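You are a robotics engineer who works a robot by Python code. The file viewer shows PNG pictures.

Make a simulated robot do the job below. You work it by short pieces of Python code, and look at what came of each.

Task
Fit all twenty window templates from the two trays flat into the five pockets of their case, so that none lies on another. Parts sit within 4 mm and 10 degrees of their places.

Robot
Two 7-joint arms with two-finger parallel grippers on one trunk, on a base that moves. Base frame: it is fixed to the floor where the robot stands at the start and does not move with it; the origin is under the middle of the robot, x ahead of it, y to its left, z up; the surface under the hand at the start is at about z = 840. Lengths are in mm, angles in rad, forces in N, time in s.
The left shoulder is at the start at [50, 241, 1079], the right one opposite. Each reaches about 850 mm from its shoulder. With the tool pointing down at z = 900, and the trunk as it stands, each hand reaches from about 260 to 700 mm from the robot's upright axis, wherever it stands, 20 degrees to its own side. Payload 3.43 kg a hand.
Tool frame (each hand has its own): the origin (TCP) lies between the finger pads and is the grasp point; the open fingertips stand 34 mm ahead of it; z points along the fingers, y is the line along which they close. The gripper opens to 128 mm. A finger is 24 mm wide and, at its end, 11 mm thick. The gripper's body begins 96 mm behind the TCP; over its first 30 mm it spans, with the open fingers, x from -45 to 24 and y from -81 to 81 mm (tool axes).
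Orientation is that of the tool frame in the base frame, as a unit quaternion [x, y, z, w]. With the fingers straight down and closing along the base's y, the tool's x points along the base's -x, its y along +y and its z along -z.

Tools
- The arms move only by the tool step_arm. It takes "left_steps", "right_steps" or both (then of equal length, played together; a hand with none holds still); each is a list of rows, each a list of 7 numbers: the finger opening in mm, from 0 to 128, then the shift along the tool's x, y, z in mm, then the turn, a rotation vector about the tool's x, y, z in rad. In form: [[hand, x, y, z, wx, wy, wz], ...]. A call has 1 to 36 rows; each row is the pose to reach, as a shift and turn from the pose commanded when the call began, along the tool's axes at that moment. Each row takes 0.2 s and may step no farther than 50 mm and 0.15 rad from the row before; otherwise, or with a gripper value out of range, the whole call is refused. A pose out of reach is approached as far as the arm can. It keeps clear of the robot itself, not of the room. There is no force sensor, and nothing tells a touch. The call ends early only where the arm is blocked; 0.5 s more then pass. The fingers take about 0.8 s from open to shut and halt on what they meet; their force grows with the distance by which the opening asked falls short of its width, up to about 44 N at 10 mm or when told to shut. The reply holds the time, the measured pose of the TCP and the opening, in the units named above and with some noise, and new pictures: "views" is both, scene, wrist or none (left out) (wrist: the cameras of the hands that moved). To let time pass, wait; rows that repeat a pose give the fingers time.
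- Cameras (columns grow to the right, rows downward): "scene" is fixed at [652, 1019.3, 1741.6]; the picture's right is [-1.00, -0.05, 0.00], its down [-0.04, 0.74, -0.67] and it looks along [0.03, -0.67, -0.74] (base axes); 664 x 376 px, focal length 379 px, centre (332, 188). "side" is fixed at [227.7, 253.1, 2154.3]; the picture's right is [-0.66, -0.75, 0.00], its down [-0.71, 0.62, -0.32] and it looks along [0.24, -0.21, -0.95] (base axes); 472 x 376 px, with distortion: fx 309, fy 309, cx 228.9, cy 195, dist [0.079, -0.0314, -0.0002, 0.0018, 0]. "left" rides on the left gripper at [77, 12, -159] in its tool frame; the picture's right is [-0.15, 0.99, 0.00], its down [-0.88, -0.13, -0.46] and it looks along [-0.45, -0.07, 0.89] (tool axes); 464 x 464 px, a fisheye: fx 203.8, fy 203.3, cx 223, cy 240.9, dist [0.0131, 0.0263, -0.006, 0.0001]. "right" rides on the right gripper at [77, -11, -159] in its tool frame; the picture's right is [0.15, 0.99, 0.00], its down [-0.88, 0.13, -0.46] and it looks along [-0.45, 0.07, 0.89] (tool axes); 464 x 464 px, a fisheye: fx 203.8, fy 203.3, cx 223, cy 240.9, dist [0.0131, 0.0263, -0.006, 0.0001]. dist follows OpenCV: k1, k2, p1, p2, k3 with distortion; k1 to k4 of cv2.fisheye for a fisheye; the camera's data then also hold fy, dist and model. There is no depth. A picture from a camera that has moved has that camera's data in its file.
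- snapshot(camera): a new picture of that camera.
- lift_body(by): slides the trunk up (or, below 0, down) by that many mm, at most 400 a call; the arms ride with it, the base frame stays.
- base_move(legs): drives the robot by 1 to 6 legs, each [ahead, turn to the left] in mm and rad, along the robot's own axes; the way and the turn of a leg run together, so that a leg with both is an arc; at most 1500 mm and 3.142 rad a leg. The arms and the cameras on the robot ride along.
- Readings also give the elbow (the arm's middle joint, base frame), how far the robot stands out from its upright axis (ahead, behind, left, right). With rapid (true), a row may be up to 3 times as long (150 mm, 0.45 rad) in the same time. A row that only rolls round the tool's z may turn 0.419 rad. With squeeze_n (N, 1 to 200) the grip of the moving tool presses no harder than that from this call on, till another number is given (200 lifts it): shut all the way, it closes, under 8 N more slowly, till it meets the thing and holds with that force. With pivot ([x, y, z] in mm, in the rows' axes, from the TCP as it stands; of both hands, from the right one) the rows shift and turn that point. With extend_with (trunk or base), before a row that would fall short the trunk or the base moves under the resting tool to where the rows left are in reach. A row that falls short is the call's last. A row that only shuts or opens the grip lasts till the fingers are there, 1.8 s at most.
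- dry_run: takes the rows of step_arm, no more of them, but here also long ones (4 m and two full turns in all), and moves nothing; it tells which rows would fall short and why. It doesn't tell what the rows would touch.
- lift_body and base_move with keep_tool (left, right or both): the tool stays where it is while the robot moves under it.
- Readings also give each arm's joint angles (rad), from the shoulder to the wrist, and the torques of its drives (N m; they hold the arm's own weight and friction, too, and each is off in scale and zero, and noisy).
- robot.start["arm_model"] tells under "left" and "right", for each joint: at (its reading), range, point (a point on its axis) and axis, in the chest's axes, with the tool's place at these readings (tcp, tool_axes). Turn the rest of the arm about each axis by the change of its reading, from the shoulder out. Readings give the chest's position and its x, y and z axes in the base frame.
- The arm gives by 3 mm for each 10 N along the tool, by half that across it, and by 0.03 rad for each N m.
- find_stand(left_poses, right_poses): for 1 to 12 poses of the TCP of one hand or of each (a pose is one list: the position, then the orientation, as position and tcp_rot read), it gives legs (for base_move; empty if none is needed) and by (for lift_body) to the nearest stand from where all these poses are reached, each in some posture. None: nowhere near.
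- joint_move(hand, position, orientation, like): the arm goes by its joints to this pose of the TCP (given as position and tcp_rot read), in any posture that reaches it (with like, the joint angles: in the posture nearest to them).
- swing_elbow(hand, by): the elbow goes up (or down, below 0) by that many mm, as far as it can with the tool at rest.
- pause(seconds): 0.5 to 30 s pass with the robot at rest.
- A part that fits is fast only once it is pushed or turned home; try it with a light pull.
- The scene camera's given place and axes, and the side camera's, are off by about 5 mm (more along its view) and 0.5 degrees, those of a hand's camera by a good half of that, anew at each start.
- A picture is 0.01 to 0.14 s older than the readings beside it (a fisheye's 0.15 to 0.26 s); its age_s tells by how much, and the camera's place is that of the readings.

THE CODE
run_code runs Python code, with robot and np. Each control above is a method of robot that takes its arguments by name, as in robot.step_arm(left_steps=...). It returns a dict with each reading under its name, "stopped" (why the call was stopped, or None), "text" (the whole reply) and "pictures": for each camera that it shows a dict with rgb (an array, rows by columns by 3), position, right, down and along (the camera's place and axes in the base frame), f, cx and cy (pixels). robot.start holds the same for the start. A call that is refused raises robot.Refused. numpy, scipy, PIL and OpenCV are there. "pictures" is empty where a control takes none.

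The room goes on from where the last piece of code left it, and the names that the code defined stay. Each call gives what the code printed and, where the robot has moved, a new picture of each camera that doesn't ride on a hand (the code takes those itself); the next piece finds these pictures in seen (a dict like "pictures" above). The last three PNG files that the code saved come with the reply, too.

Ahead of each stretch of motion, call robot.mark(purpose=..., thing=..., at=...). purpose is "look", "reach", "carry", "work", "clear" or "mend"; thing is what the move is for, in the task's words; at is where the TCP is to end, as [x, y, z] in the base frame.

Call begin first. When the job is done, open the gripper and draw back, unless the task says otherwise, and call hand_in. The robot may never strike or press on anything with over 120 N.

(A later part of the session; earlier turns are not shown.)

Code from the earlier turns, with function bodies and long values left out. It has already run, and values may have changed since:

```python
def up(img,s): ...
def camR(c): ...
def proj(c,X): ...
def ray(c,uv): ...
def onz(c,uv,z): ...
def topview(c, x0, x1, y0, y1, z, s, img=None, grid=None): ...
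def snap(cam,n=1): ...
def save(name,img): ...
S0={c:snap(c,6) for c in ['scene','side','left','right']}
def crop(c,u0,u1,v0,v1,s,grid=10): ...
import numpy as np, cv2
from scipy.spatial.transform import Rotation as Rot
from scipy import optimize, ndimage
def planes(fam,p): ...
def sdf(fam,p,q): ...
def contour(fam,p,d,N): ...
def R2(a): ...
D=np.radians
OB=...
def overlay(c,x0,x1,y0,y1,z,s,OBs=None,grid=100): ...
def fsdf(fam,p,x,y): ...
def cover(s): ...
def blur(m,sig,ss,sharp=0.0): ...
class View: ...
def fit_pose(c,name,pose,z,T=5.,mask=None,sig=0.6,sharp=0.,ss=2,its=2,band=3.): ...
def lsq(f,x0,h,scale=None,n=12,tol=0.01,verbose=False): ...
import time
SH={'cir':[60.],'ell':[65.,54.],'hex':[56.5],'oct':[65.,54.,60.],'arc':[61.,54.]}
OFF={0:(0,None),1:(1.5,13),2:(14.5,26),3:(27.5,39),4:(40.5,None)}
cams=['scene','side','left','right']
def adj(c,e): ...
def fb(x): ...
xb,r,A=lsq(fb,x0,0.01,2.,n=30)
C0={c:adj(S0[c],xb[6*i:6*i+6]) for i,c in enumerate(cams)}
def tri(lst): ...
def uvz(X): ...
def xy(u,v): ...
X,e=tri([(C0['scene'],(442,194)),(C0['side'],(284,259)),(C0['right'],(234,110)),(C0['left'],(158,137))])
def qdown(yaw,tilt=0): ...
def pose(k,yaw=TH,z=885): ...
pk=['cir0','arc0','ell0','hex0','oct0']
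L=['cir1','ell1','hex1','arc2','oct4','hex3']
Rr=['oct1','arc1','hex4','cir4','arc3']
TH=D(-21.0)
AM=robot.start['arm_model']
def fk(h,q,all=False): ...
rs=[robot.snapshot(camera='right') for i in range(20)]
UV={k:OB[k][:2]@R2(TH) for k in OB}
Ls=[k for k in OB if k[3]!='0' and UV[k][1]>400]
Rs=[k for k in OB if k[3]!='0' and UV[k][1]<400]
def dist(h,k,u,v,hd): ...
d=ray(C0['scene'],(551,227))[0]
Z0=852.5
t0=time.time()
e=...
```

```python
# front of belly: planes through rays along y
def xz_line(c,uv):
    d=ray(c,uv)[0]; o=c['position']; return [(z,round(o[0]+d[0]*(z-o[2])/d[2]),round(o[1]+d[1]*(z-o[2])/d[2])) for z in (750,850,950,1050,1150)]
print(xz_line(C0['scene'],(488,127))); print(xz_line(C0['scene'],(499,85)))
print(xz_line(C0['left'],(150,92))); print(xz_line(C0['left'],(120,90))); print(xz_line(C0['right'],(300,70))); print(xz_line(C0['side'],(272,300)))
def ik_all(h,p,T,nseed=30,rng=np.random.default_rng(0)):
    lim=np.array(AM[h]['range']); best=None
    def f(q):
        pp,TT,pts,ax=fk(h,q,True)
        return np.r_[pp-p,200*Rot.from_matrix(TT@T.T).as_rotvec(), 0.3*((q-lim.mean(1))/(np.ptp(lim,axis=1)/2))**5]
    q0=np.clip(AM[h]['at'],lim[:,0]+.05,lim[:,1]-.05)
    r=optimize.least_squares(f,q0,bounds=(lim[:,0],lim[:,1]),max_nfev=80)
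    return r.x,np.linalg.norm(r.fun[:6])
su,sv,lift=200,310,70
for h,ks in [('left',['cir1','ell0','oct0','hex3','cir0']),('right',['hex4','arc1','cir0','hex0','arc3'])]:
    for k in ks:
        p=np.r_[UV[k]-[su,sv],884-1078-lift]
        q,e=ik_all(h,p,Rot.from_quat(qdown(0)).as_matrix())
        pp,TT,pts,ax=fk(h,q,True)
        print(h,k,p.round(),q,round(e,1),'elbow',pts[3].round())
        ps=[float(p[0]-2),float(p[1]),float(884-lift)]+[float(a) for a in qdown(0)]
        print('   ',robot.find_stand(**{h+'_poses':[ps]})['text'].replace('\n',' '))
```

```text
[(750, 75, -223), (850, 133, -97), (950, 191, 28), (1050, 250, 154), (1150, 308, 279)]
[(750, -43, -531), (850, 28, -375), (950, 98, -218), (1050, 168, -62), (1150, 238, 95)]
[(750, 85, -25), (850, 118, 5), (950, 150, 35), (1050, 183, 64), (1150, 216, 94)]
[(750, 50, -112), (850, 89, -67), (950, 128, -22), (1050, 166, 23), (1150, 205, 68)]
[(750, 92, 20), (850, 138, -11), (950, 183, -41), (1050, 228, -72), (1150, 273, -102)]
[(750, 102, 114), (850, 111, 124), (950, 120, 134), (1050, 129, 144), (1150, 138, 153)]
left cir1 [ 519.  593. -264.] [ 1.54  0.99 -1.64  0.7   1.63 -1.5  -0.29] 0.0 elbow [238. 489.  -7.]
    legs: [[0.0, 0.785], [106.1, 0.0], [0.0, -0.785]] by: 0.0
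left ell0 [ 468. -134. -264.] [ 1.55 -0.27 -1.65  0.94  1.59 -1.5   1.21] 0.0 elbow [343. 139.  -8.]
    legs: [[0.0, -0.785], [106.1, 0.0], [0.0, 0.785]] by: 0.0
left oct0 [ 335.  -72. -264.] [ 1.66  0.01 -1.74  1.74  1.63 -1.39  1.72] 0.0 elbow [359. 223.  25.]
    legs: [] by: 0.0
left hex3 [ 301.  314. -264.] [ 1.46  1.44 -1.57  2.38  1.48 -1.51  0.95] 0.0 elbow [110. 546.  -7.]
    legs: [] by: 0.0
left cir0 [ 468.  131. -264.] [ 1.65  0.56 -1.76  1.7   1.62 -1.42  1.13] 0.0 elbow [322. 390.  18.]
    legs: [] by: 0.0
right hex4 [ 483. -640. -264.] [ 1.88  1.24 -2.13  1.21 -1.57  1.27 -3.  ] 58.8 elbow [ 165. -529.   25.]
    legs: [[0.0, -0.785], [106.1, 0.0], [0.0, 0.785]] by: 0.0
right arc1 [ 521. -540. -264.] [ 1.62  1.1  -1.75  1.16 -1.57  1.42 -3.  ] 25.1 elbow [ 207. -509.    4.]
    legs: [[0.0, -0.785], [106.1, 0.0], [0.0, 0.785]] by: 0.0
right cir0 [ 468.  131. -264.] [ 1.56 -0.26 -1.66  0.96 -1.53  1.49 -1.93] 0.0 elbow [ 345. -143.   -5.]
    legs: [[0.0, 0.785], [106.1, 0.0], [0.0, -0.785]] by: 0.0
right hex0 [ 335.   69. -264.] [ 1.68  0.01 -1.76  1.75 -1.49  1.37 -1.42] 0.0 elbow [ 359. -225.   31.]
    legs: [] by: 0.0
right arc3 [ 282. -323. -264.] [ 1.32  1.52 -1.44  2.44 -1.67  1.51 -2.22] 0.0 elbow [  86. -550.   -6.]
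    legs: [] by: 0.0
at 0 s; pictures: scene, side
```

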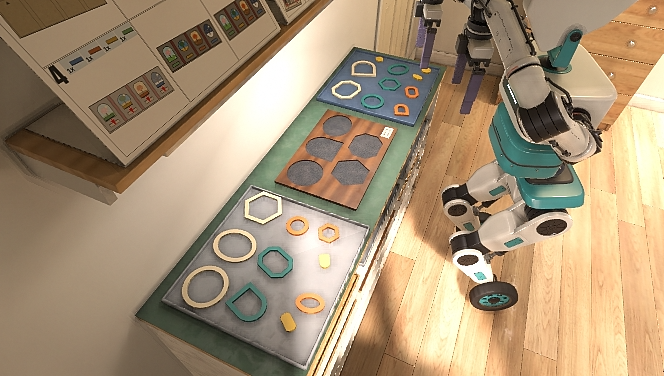

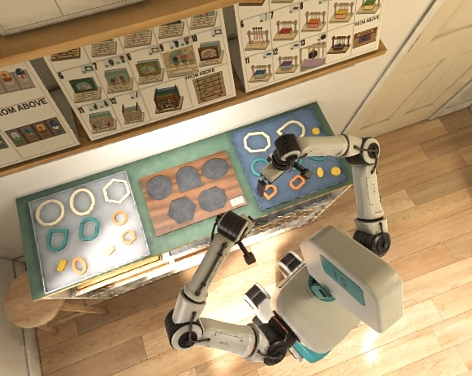

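```python
ST={h:(np.array(robot.start[h+'_position'],float),Rot.from_quat(robot.start[h+'_tcp_rot'])) for h in ['left','right']}
def relrow(cur,p,R,w):
    p0,R0=cur; return [float(w)]+[float(a) for a in R0.inv().apply(np.array(p)-p0)]+[float(a) for a in (R0.inv()*R).as_rotvec()]
def Rd(yaw): return Rot.from_quat(qdown(yaw))
su,sv,lift=208,310,80
def emu(h,seq):
    rows=[relrow(ST[h],np.r_[UV[k]-[su,sv]+[-2,0],z-lift],Rd(D(a)),128) for k,z,a in seq]
    r=robot.dry_run(**{h+'_steps':rows}); return r['text']
print(emu('left',[('hex1',960,0),('cir1',960,0),('cir1',884,0),('cir1',930,0),('cir0',930,0),('cir0',884,0)]))
print(emu('left',[('ell1',960,0),('ell1',884,0),('ell1',930,0),('ell0',930,-90),('ell0',884,-90)]))
print(emu('left',[('hex3',960,0),('hex3',884,0),('hex3',930,0),('oct0',930,-90),('oct0',884,-90)]))
print(emu('right',[('oct1',960,-60),('arc1',960,-70),('arc1',884,-70),('arc1',930,-70),('arc0',930,0),('arc0',884,0)]))
print(emu('right',[('oct1',960,-60),('hex4',960,-75),('hex4',884,-75),('hex4',930,-75),('cir0',930,0),('cir0',884,0)]))
print(emu('right',[('arc3',960,-70),('arc3',884,-70),('arc3',930,-70),('arc0',930,0),('arc0',884,0)]))
def bview(c,u0,u1,v0,v1,z,s,grid=50):
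    c=dict(c); R=c['R'] if 'R' in c else camR(c); M=Rot.from_rotvec([0,0,TH]).as_matrix()
    c['R']=R@M; c['position']=c['position']@M
    return topview(c,u0,u1,v0,v1,z,s,grid=grid)
save('a.png',bview(C0['scene'],370,870,520,1040,Z0,2.4))
save('b.png',np.vstack([bview(C0['right'],370,870,-420,100,Z0,1.6),bview(C0['side'],370,870,-420,100,Z0,1.6)]))
```

```text
every row is in reach
left hand would fall short: row 4, 5 (row 4: the arm would meet the other arm; short by 83.0 mm and 0.227 rad; another posture of the arm reaches the last pose; with extend_with the robot looks for a place from which the rows are in reach)
every row is in reach
every row is in reach
every row is in reach
every row is in reach
at 0 s; pictures: scene, side, a.png, b.png
```

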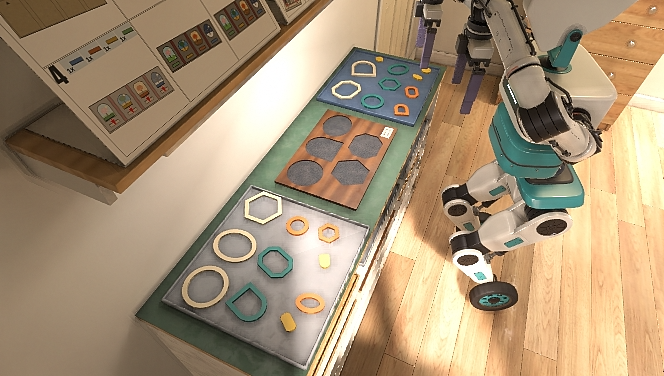

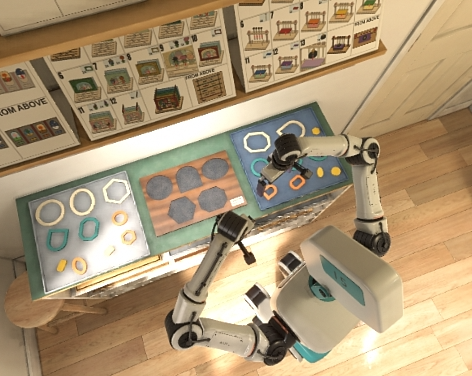

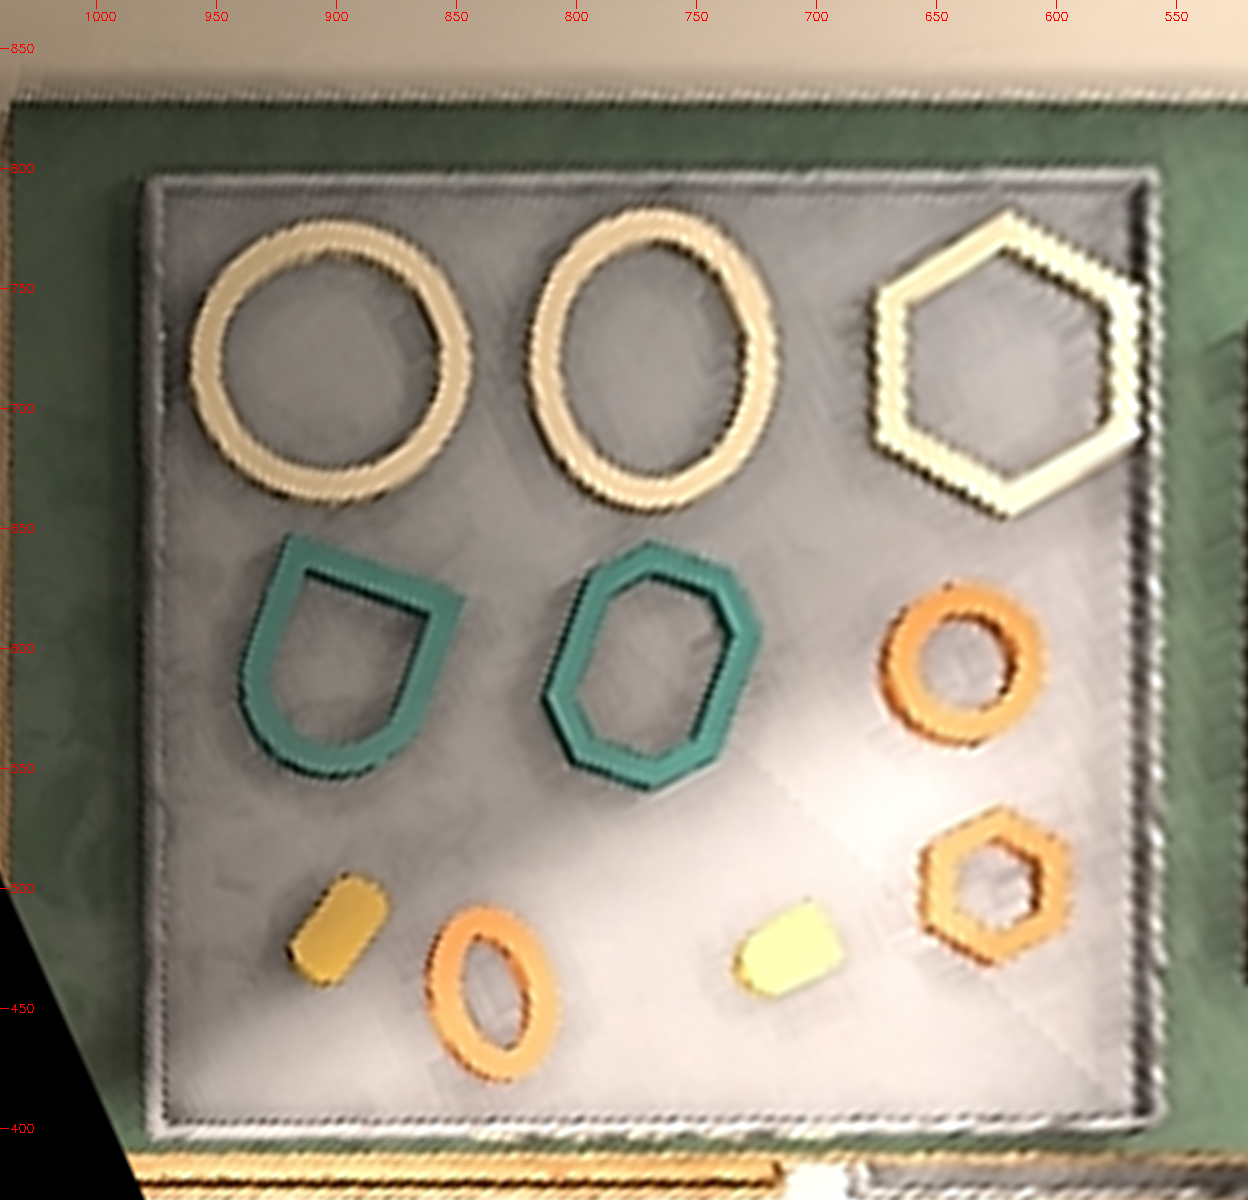

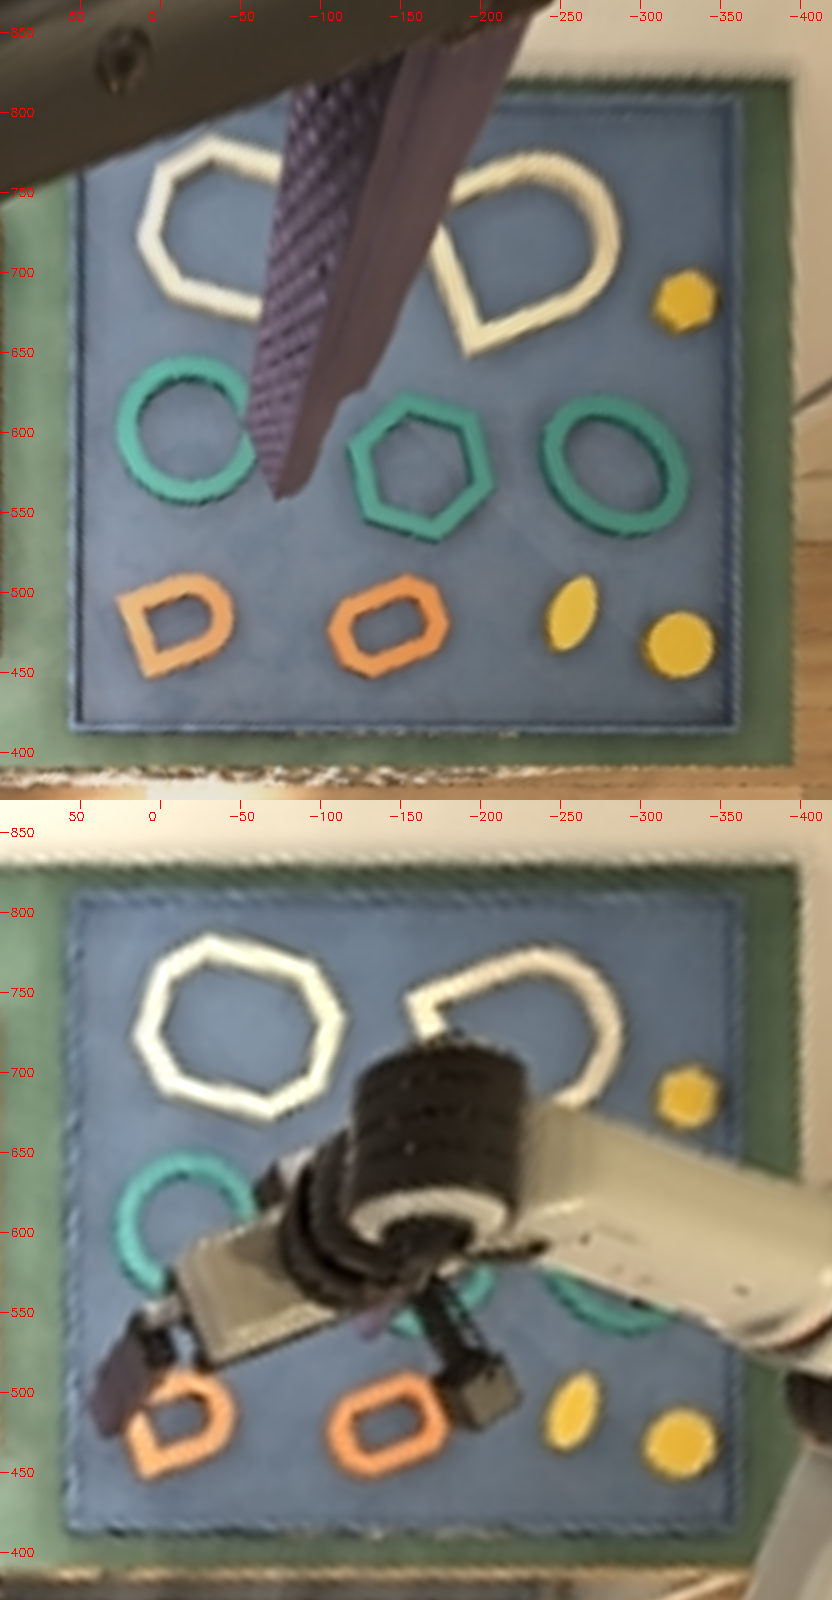

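```python
save('a.png',crop(S0['side'],245,325,125,205,12,10))
def toolcam(h,c):
    return c
# right hand camera: body corners seen in the fisheye, intersected with tool planes x=24..35
cr=dict(S0['right']); pR,RR=ST['right']
for uv in [(43,350),(392,375),(75,308),(368,332),(64,295),(72,272),(362,302)]:
    d=RR.inv().apply(ray(cr,uv)[0]); o=RR.inv().apply(cr['position']-pR)
    print(uv,[ (o+d*(x-o[0])/d[0]).round() for x in (24,30,35)])
for uv in [(605,128),(492,104),(664,108)]: print(uvz(onz(C0['scene'],uv,0)[0]))
print('stool',[uvz(onz(C0['side'],uv,z)[0]) for uv,z in [((106,311),0),((56,331),0)]])
print('wall foot',[uvz(onz(C0['side'],uv,0)[0]) for uv in [(345,135),(400,128),(465,112)]])
```

```text
(43, 350) [array([  24.,  -55., -138.]), array([  30.,  -50., -141.]), array([  35.,  -46., -143.])]
(392, 375) [array([  24.,   56., -139.]), array([  30.,   48., -141.]), array([  35.,   42., -143.])]
(75, 308) [array([  24.,  -54., -120.]), array([  30.,  -49., -124.]), array([  35.,  -45., -128.])]
(368, 332) [array([  24.,   56., -119.]), array([  30.,   48., -123.]), array([  35.,   42., -127.])]
(64, 295) [array([  24.,  -62., -115.]), array([  30.,  -56., -120.]), array([  35.,  -51., -124.])]
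(72, 272) [array([  24.,  -67., -102.]), array([  30.,  -61., -108.]), array([  35.,  -55., -114.])]
(362, 302) [array([  24.,   64., -100.]), array([  30.,   56., -107.]), array([  35.,   49., -112.])]
[ -689.08 -1549.93     0.  ]
[   94.29 -1509.59     0.  ]
[-1106.39 -1996.58     0.  ]
stool [array([ 331.01, 1072.19,    0.  ]), array([ 328.86, 1382.82,    0.  ])]
wall foot [array([ 936.68, -948.64,    0.  ]), array([  842.5 , -1362.02,     0.  ]), array([  790.53, -1883.36,     0.  ])]
at 0 s; pictures: a.png
```

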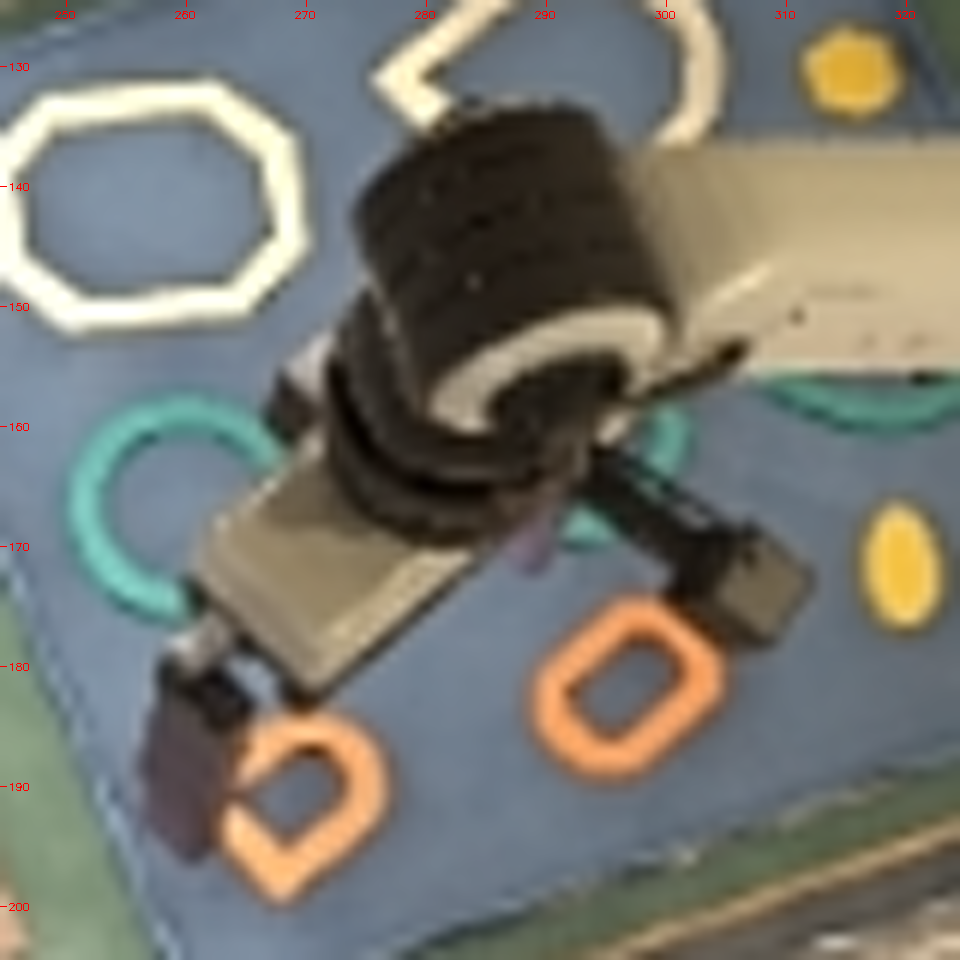

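```python
from scipy.spatial.transform import Slerp
LOG=[]; LAST={}
def note(r):
    if 'left_position' in r:
        LAST.clear(); LAST.update(r); LOG.append({k:v for k,v in r.items() if k not in('pictures','text')})
    if r.get('stopped'): print('STOPPED',r['stopped'])
    return r
def meas(h): return np.array(LAST[h+'_position'],float),Rot.from_quat(LAST[h+'_tcp_rot'])
def yaw_of(R):
    x=R.apply([-1,0,0]); return np.arctan2(x[1],x[0])
def show(hs=('left','right')):
    for h in hs:
        p,R=meas(h); print(h,'uvz',uvz(p),'yaw %.2f'%np.degrees(yaw_of(R)-TH),'lean',(R.apply([0,0,1])[:2]@R2(TH)*1000).round(1),'w',LAST[h+'_width'],'q',np.array(LAST[h+'_joint angles']))
    print('t',LAST['t'],'base',LAST['robot x, y, heading'],'chest',LAST['chest position'],LAST['chest axes'][2])
def ease(n):
    t=np.arange(1,n+1)/n; return t-np.sin(2*np.pi*t)/(2*np.pi)*0.8
def line_rows(cur,p,R,w0,w1,n):
    row=np.array(relrow(cur,p,R,w1)); return [[float(w0+(w1-w0)*s)]+[float(a) for a in row[1:]*s] for s in ease(n)]
robot.mark(purpose='reach',thing='window templates in the two trays',at=[float(a) for a in np.r_[xy(628,-40),990]])
r=note(robot.lift_body(by=80,keep_tool='both')); print(r['text'])
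gl=(np.array([400,340,990.]),Rd(D(0))); gr=(np.array([420,-330,990.]),Rd(D(-45)))
rl=line_rows(meas('left'),*gl,128,128,11); rr=line_rows(meas('right'),*gr,128,128,11)
print(robot.dry_run(left_steps=rl,right_steps=rr)['text'])
r=note(robot.step_arm(left_steps=rl,right_steps=rr,views='none')); print(r['text'])
S1={c:snap(c,4) for c in ['scene','side','left','right']}
save('a.png',crop(S1['scene'],380,664,0,376,4,20))
save('b.png',up(S1['left']['rgb'],2)); save('c.png',up(S1['right']['rgb'],2))
```

```text
t: 1.7
left_position: [347.4, 133.4, 1168.3]
left_tcp_rot: [0.0, 1.0, 0.0, 0.0]
left_width: 127.9
left_joint angles: [2.189, 0.627, -1.482, 1.841, 2.194, -1.845, 1.326]
left_joint torques: [11.63, -2.05, 4.94, -3.51, 0.19, -0.3, -0.04]
left_elbow: [265.4, 406.6, 1312.2]
right_position: [419.5, -135.0, 1134.5]
right_tcp_rot: [0.0, 1.0, 0.0, -0.001]
right_width: 128.3
right_joint angles: [2.023, 0.569, -1.477, 1.667, -1.143, 1.857, -1.962]
right_joint torques: [9.8, -0.75, 7.99, -2.64, 0.2, 0.05, -0.05]
right_elbow: [293.7, -391.0, 1277.4]
trunk travel left (down, up): [-330.0, 71.0]
robot x, y, heading: [-2.1, -1.7, 0.001]
stands out: [465.0, 280.0, 467.0, 454.0]
chest position: [-1.1, -0.4, 1157.1]
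chest axes: [[1.0, 0.0, 0.0], [0.0, 1.0, 0.0], [0.0, 0.0, 1.0]]
every row is in reach
t: 4.4
left_position: [401.0, 340.2, 989.5]
left_tcp_rot: [0.001, 1.0, -0.001, -0.001]
left_width: 127.9
left_joint angles: [1.847, 1.234, -1.676, 1.97, 1.717, -1.679, 0.74]
left_joint torques: [10.37, -2.81, 5.67, -1.06, -0.05, -0.31, 0.13]
left_elbow: [166.2, 529.0, 1191.6]
right_position: [420.0, -331.4, 989.7]
right_tcp_rot: [0.382, 0.924, 0.001, 0.002]
right_width: 128.3
right_joint angles: [1.89, 1.161, -1.74, 1.904, -1.412, 1.644, -1.618]
right_joint torques: [7.26, -2.45, 8.4, -0.79, 0.04, 0.02, 0.04]
right_elbow: [186.2, -517.3, 1198.6]
left joints allow a turn about the tool's z of: [3.665, -2.269]
right joints allow a turn about the tool's z of: [4.538, -1.396]
trunk travel left (down, up): [-330.0, 71.0]
robot x, y, heading: [-2.1, -1.7, 0.001]
stands out: [487.0, 280.0, 591.0, 583.0]
chest position: [1.0, -0.2, 1158.4]
chest axes: [[1.0, 0.0, 0.0], [0.0, 1.0, 0.0], [0.0, 0.0, 1.0]]
at 4 s; pictures: scene, side, a.png, b.png, c.png
```

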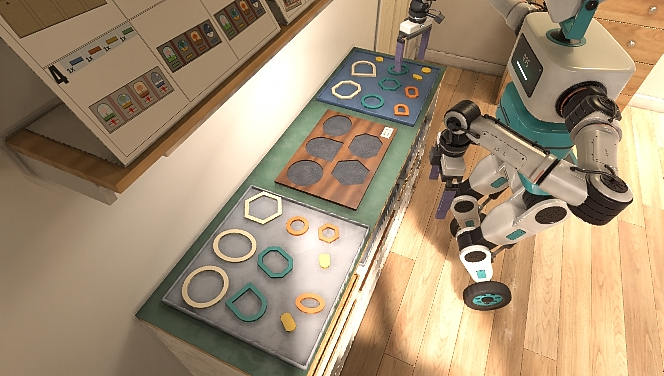

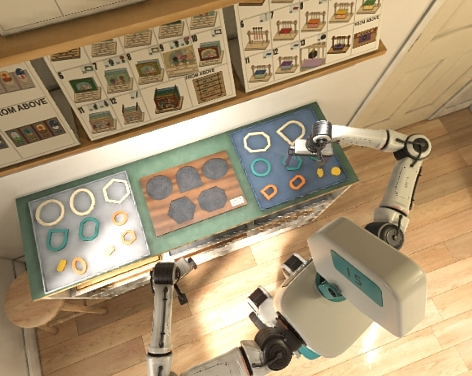

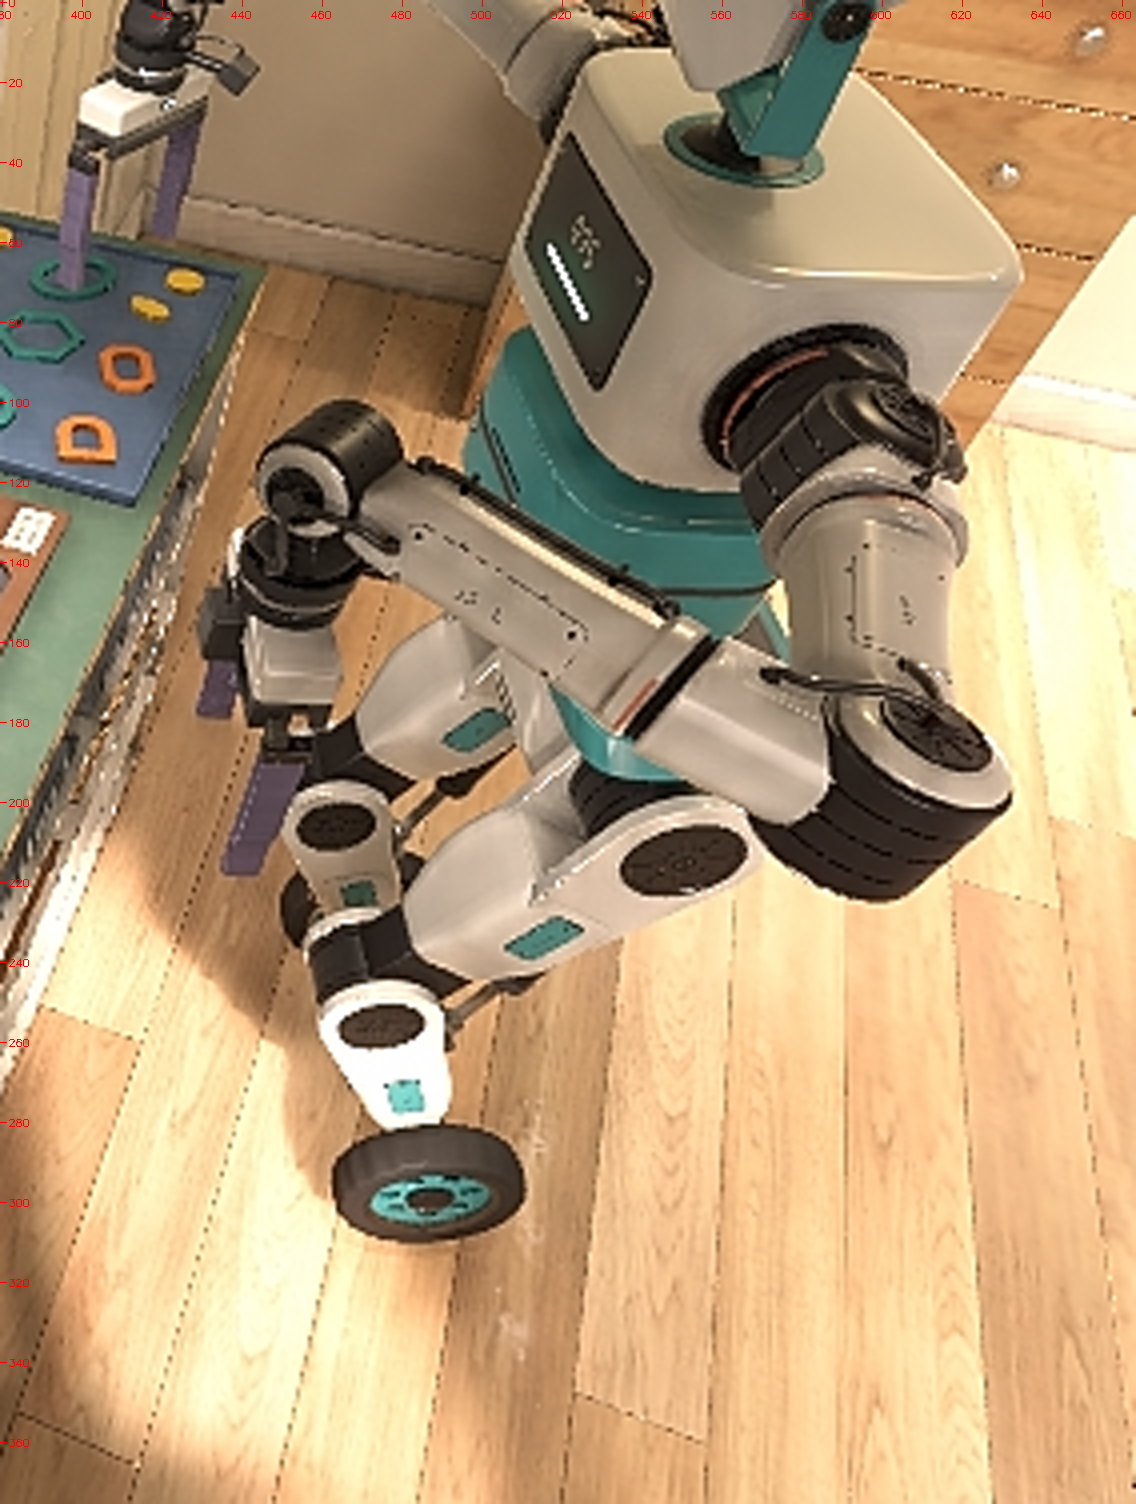

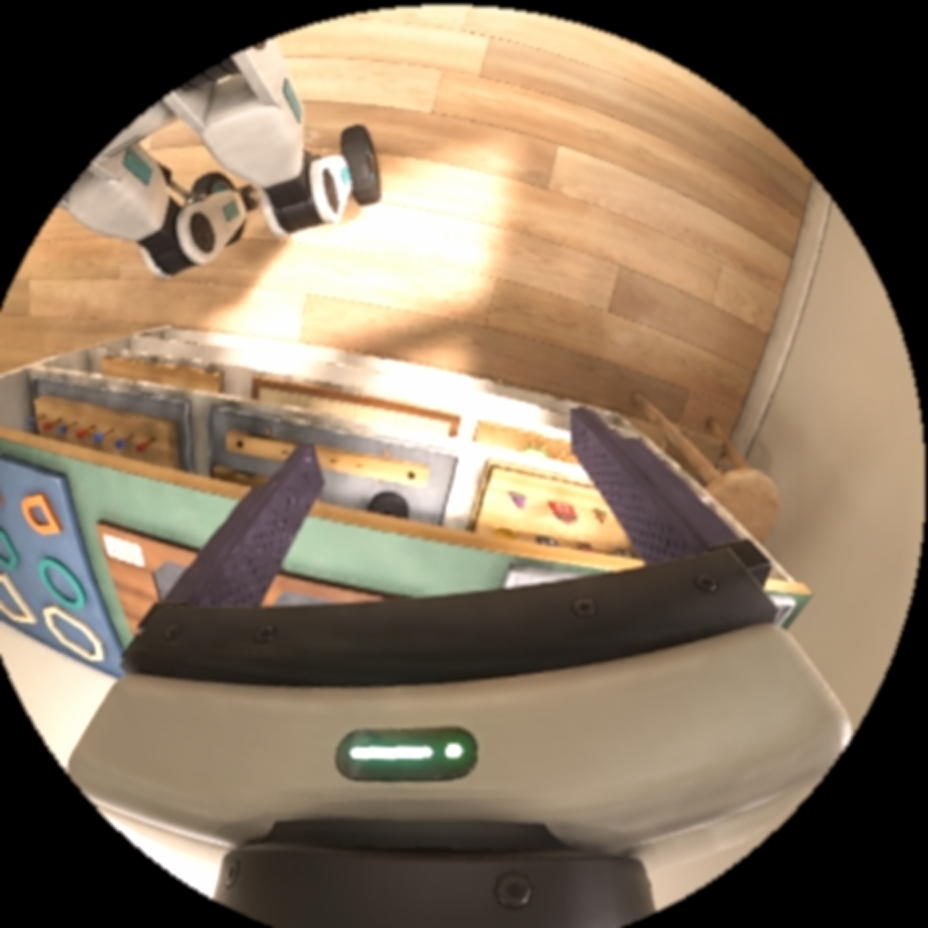

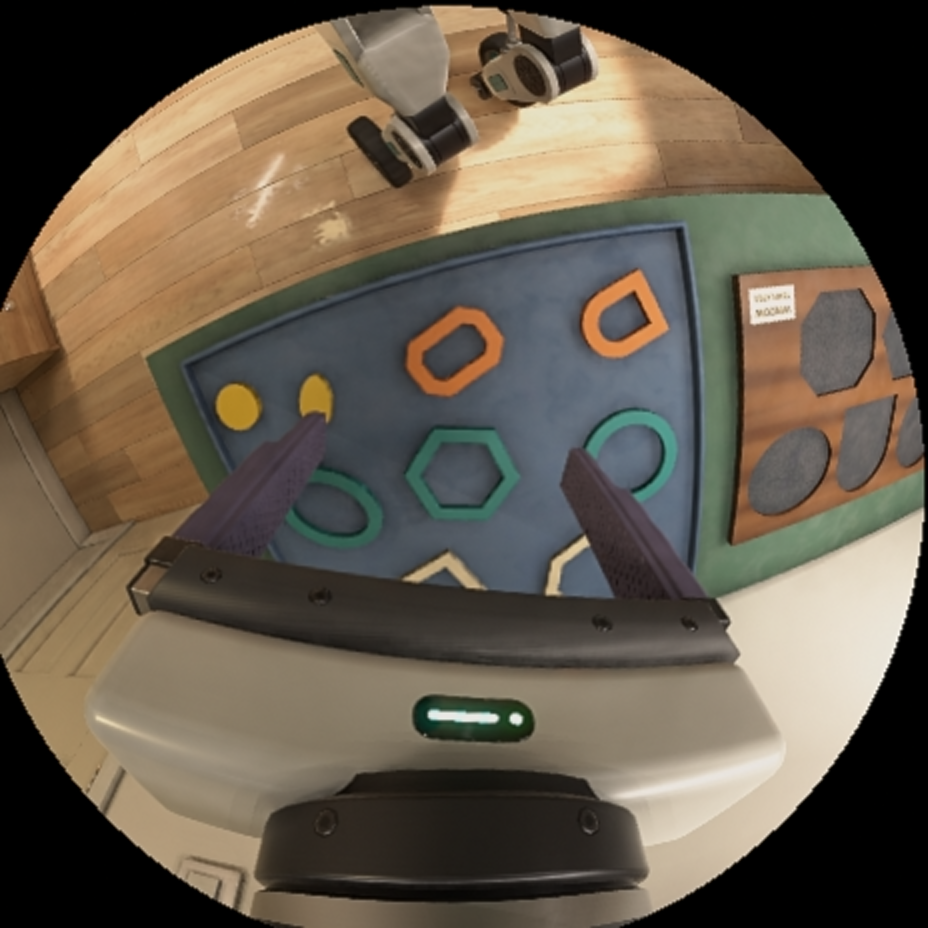

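```python
C1={c:adj(S1[c],xb[6*i:6*i+6]) for i,c in enumerate(cams)}
print('left knee cap',tri([(C1['scene'],(474.5,255.5)),(C1['left'],(167.5,95)),]))
print('right knee inner cap',tri([(C1['scene'],(463,205.3)),(C1['left'],(101,116.5)),]))
d=ray(C1['scene'],(462,243))[0]; print('knee front',C1['scene']['position']+d*(150-C1['scene']['position'][1])/d[1])
d=ray(C1['scene'],(458,243))[0]; print('knee front',C1['scene']['position']+d*(110-C1['scene']['position'][1])/d[1])
d=ray(C1['scene'],(462.5,296))[0]; print('wheel front',C1['scene']['position']+d*(200-C1['scene']['position'][1])/d[1])
print('chest screen corner',tri([(C1['scene'],(542,67)),(C1['side'],(274,298))]))
for z in (950,1000,1050,1100,1150,1200): print(z,onz(C1['scene'],(529,96),z),onz(C1['scene'],(496,112),z-200))
# cabinet front: plane through the left camera along the bench edge
save('a.png',crop(S1['left'],0,464,140,330,3,20))
save('b.png',crop(S1['side'],20,370,160,330,4,20))
```

```text
left knee cap (array([125.35, 202.42, 448.8 ]), [array([0.4, 0.1]), array([-0. ,  0.5])])
right knee inner cap (array([124.68, -54.16, 445.46]), [array([0.3, 0.1]), array([-0.1,  0.4])])
knee front [168.31 150.   454.73]
knee front [162.43 110.   394.25]
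wheel front [ 81.32 200.    93.8 ]
chest screen corner (array([ 158.5 ,  147.62, 1235.22]), [array([5.9, 1.4]), array([-1.4, -5.1])])
950 [[   7.14 -154.51  950.  ]] [[  18.85 -325.42  750.  ]]
1000 [[  47.89  -80.24 1000.  ]] [[  50.79 -257.51  800.  ]]
1050 [[  88.65   -5.97 1050.  ]] [[  82.73 -189.61  850.  ]]
1100 [[ 129.41   68.3  1100.  ]] [[ 114.67 -121.7   900.  ]]
1150 [[ 170.16  142.57 1150.  ]] [[146.61 -53.8  950.  ]]
1200 [[ 210.92  216.84 1200.  ]] [[ 178.55   14.11 1000.  ]]
at 4 s; pictures: a.png, b.png
```

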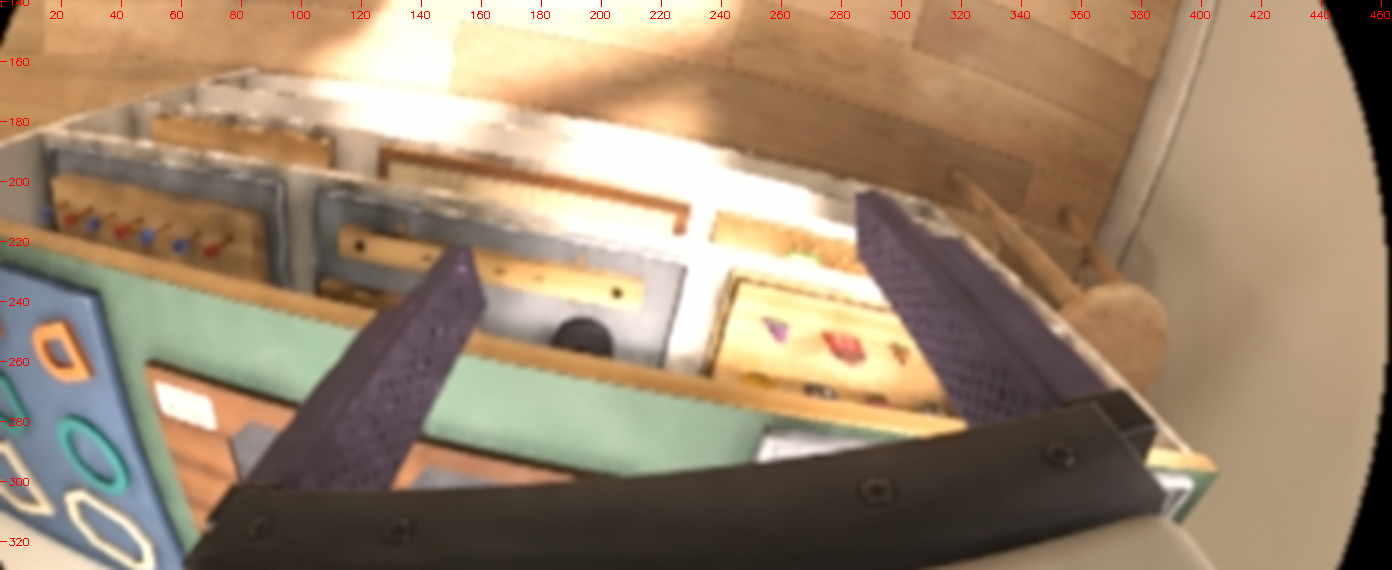

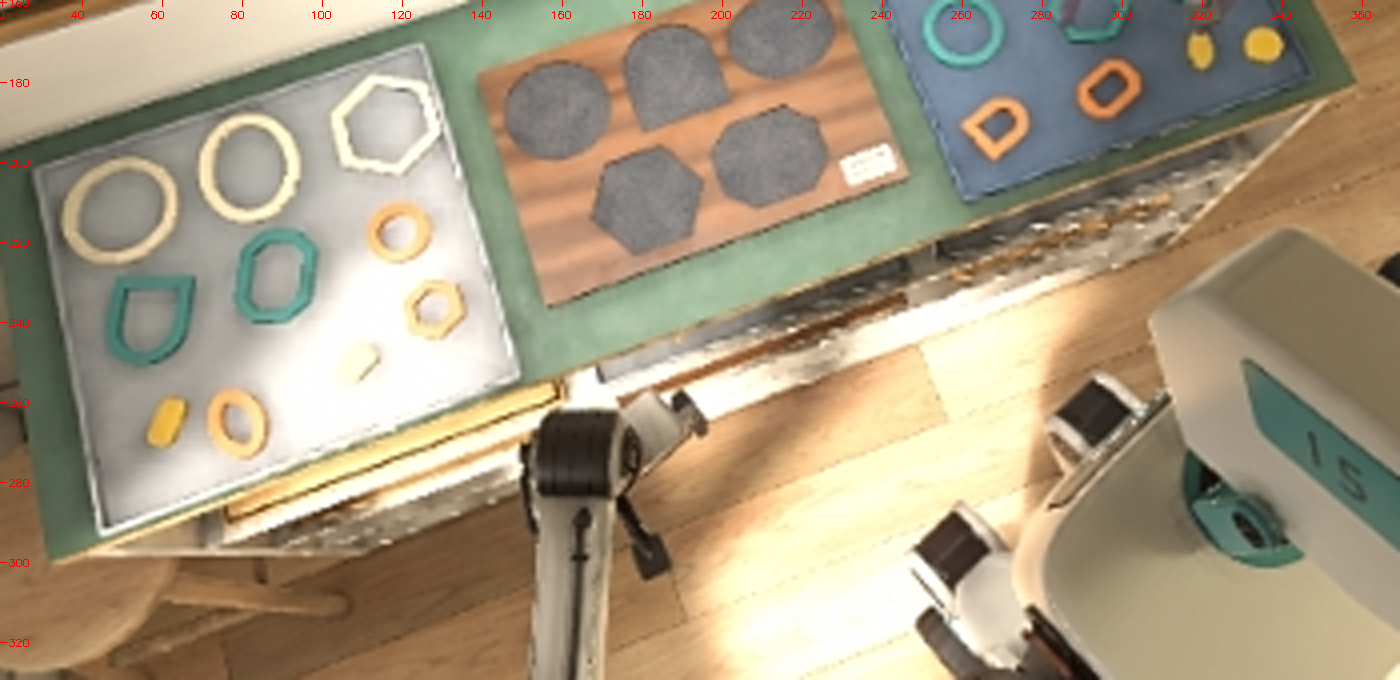

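```python
print('foot',[uvz(onz(C1['left'],uv,0)[0]) for uv in [(230,188),(160,173),(100,165),(85,163),(300,205)]])
r=note(robot.lift_body(by=50,keep_tool='both')); show()
S2={c:snap(c,4) for c in ['scene','side','left','right']}
C2={c:adj(S2[c],xb[6*i:6*i+6]) for i,c in enumerate(cams)}
save('a.png',crop(S2['scene'],420,600,150,330,6,10))
save('b.png',crop(S2['left'],40,220,20,160,6,10))
```

```text
foot [array([407.77, 542.45,   0.  ]), array([399.93, 131.62,   0.  ]), array([ 402.45, -269.31,    0.  ]), array([ 400.23, -386.64,    0.  ]), array([402.58, 981.79,   0.  ])]
left uvz [252.89 461.27 989.3 ] yaw 20.89 lean [0. 0.] w 127.9 q [ 1.79  1.24 -1.76  1.99  1.64 -1.55  0.74]
right uvz [ 510.15 -157.01  989.9 ] yaw -24.03 lean [2.1 3.9] w 128.3 q [ 1.84  1.17 -1.83  1.93 -1.48  1.52 -1.61]
t 5.9 base [-2.1, -1.7, 0.001] chest [-0.1, -0.8, 1206.7] [0.0, 0.0, 1.0]
at 6 s; pictures: scene, side, a.png, b.png
```

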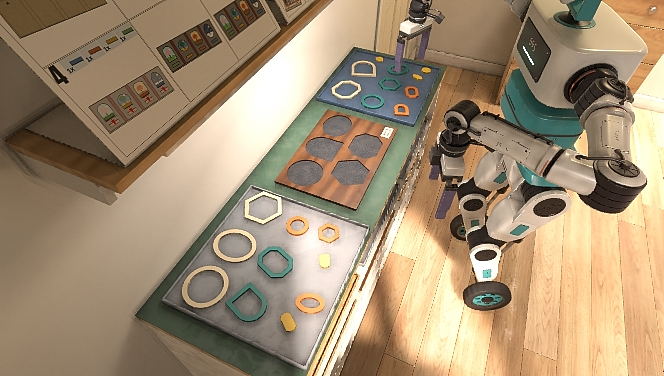

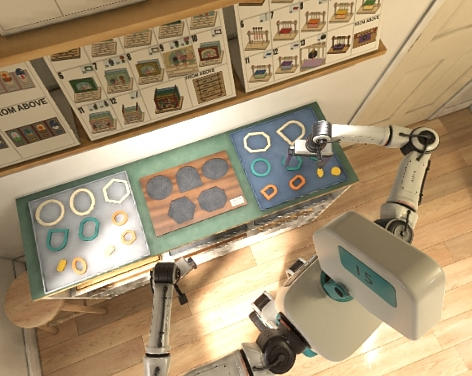

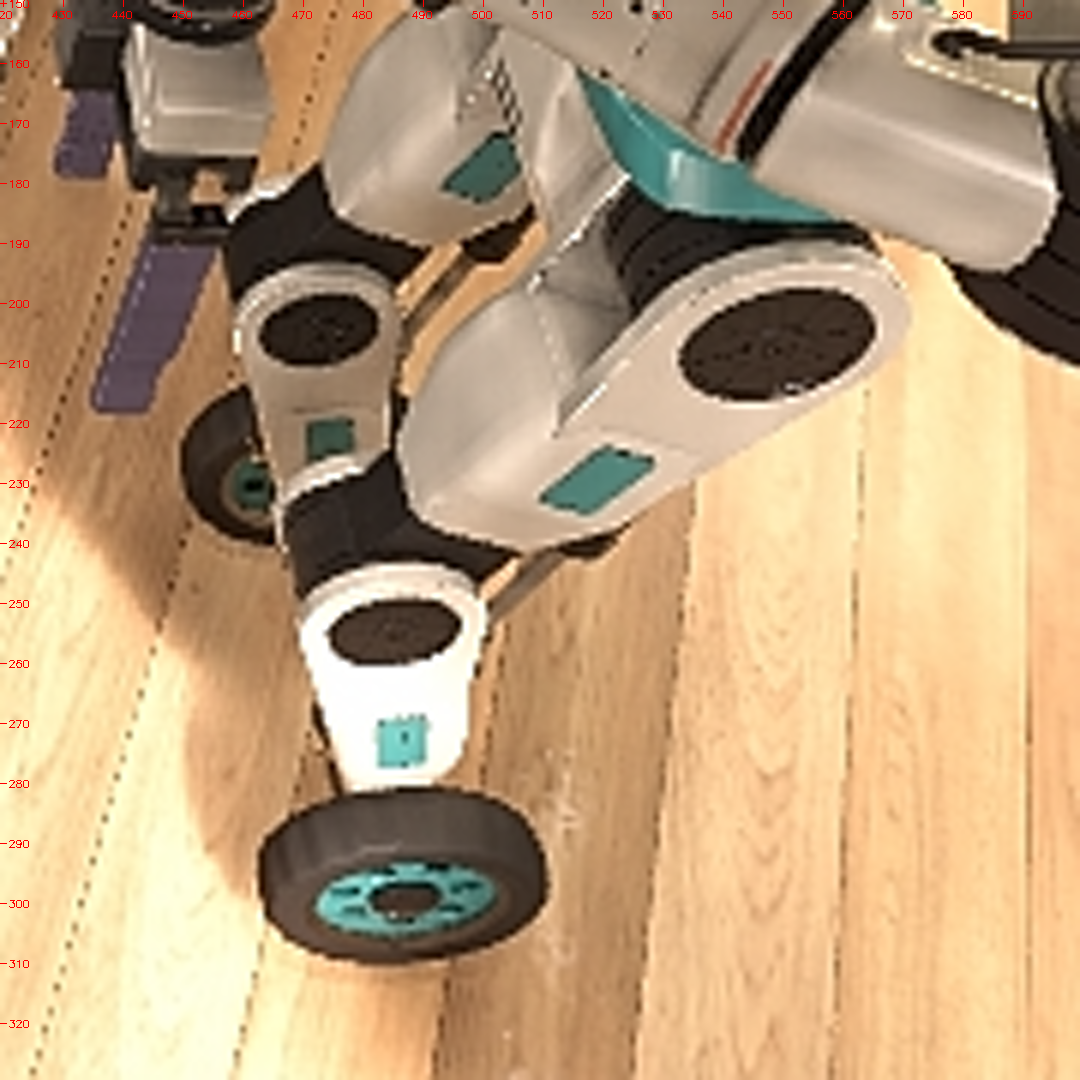

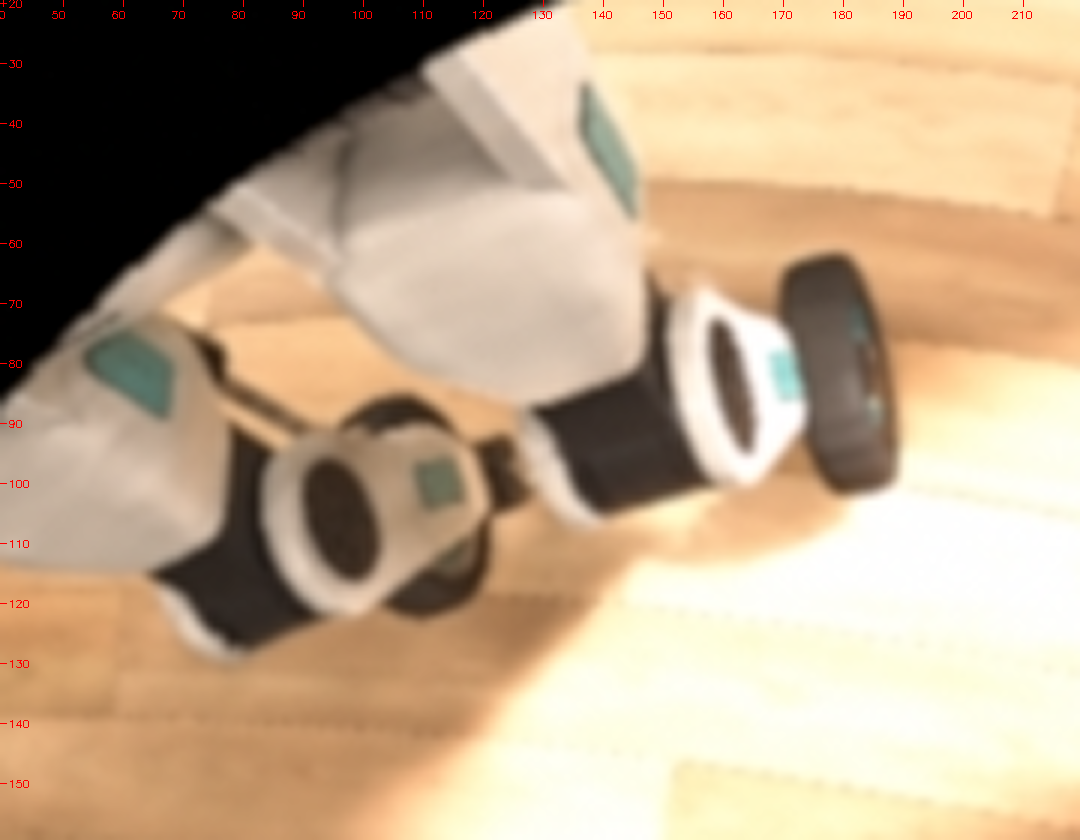

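```python
print('left knee cap',tri([(C2['scene'],(485.3,254.7)),(C2['left'],(161.7,83.7)),]))
print('right knee inner cap',tri([(C2['scene'],(472.7,204.3)),(C2['left'],(96.3,106)),]))
d=ray(C2['scene'],(469.5,253))[0]; print('knee front',C2['scene']['position']+d*(195-C2['scene']['position'][1])/d[1])
ST={h:meas(h) for h in ['left','right']}
for su,sv in [(212,310),(202,310),(222,310)]:
    lift=0; print(su,sv)
    print(emu('left',[('hex1',960,0),('cir1',960,0),('cir1',884,0),('cir1',930,0),('cir0',930,0),('cir0',884,0)]))
    print(emu('left',[('hex3',960,0),('hex3',884,0),('arc4',884,-57),('oct0',930,-90),('oct0',884,-90),('ell0',930,-90),('ell0',884,-90)]))
    print(emu('right',[('oct1',960,-60),('hex4',960,-75),('hex4',884,-75),('hex4',930,-75),('cir0',930,0),('cir0',884,0)]))
    print(emu('right',[('arc3',960,-70),('arc3',884,-70),('arc3',930,-70),('arc0',930,0),('arc0',884,0)]))
# sweep of the base along the planned way
foot=np.array([(145,205),(145,-205),(95,245),(95,-245),(150,120),(150,-120),(-280,150),(-280,-150)])
def sim(legs,s):
    s=np.array(s,float); out=[]
    for a,t in legs:
        for i in range(100):
            s[2]+=t/200; s[:2]+=a/100*np.array([np.cos(s[2]),np.sin(s[2])]); s[2]+=t/200; out.append(s.copy())
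    return np.array(out)
b=LAST['robot x, y, heading']; s0=np.r_[np.array(b[:2])@R2(TH),b[2]-TH]
legs=[[0,np.pi/2-s0[2]],[142,0],[170*np.pi/2,-np.pi/2]]
o=sim(legs,s0); print(o[-1],max((foot@R2(s[2]).T+s[:2])[:,0].max() for s in o), max((np.array([[420,-330]])@R2(s[2]).T+s[:2])[:,0].max() for s in o))
```

```text
left knee cap (array([ 75.79, 186.58, 433.69]), [array([0.3, 0. ]), array([0. , 0.3])])
right knee inner cap (array([ 77.23, -69.58, 437.06]), [array([0.3, 0.1]), array([-0. ,  0.4])])
knee front [146.58 195.   453.88]
212 310
every row is in reach
every row is in reach
every row is in reach
every row is in reach
202 310
every row is in reach
every row is in reach
every row is in reach
every row is in reach
222 310
every row is in reach
every row is in reach
every row is in reach
every row is in reach
[168.65 309.66   0.  ] 318.6504543736057 618.0923045393978
at 6 s; pictures: scene, side
```

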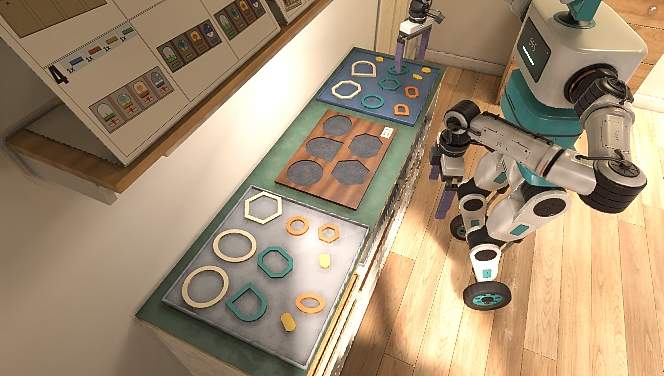

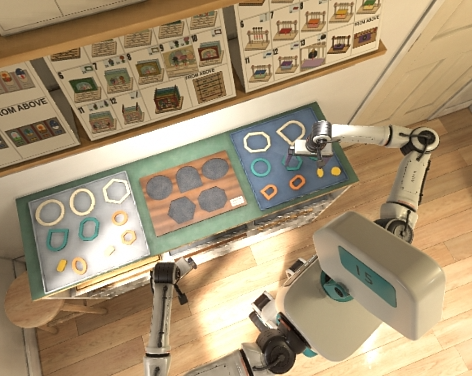

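```python
robot.mark(purpose='reach',thing='window templates in the two trays',at=[float(a) for a in np.r_[xy(632,-20),990]])
r=note(robot.base_move(legs=[[float(a),float(t)] for a,t in legs])); show()
b=LAST['robot x, y, heading']; print(np.array(b[:2])@R2(TH),np.degrees(b[2]-TH))
S3={c:snap(c,4) for c in ['scene','side','left','right']}
save('b.png',up(S3['left']['rgb'],2)); save('c.png',up(S3['right']['rgb'],2))
```

```text
STOPPED stopped in leg 3: the robot was blocked (the scanner: something stands in the base's way); the commanded pose is now the measured one
left uvz [386.97 756.85 989.4 ] yaw 18.71 lean [0. 0.] w 127.9 q [ 1.79  1.24 -1.76  1.99  1.64 -1.55  0.74]
right uvz [620.04 128.75 990.9 ] yaw -26.13 lean [4.2 3.8] w 128.3 q [ 1.84  1.17 -1.83  1.93 -1.48  1.52 -1.61]
t 17.6 base [218.9, 245.8, -0.037] chest [217.5, 244.6, 1207.0] [0.0, 0.0, 1.0]
[116.27 307.92] 18.880056158015957
at 18 s; pictures: scene, side, b.png, c.png
```

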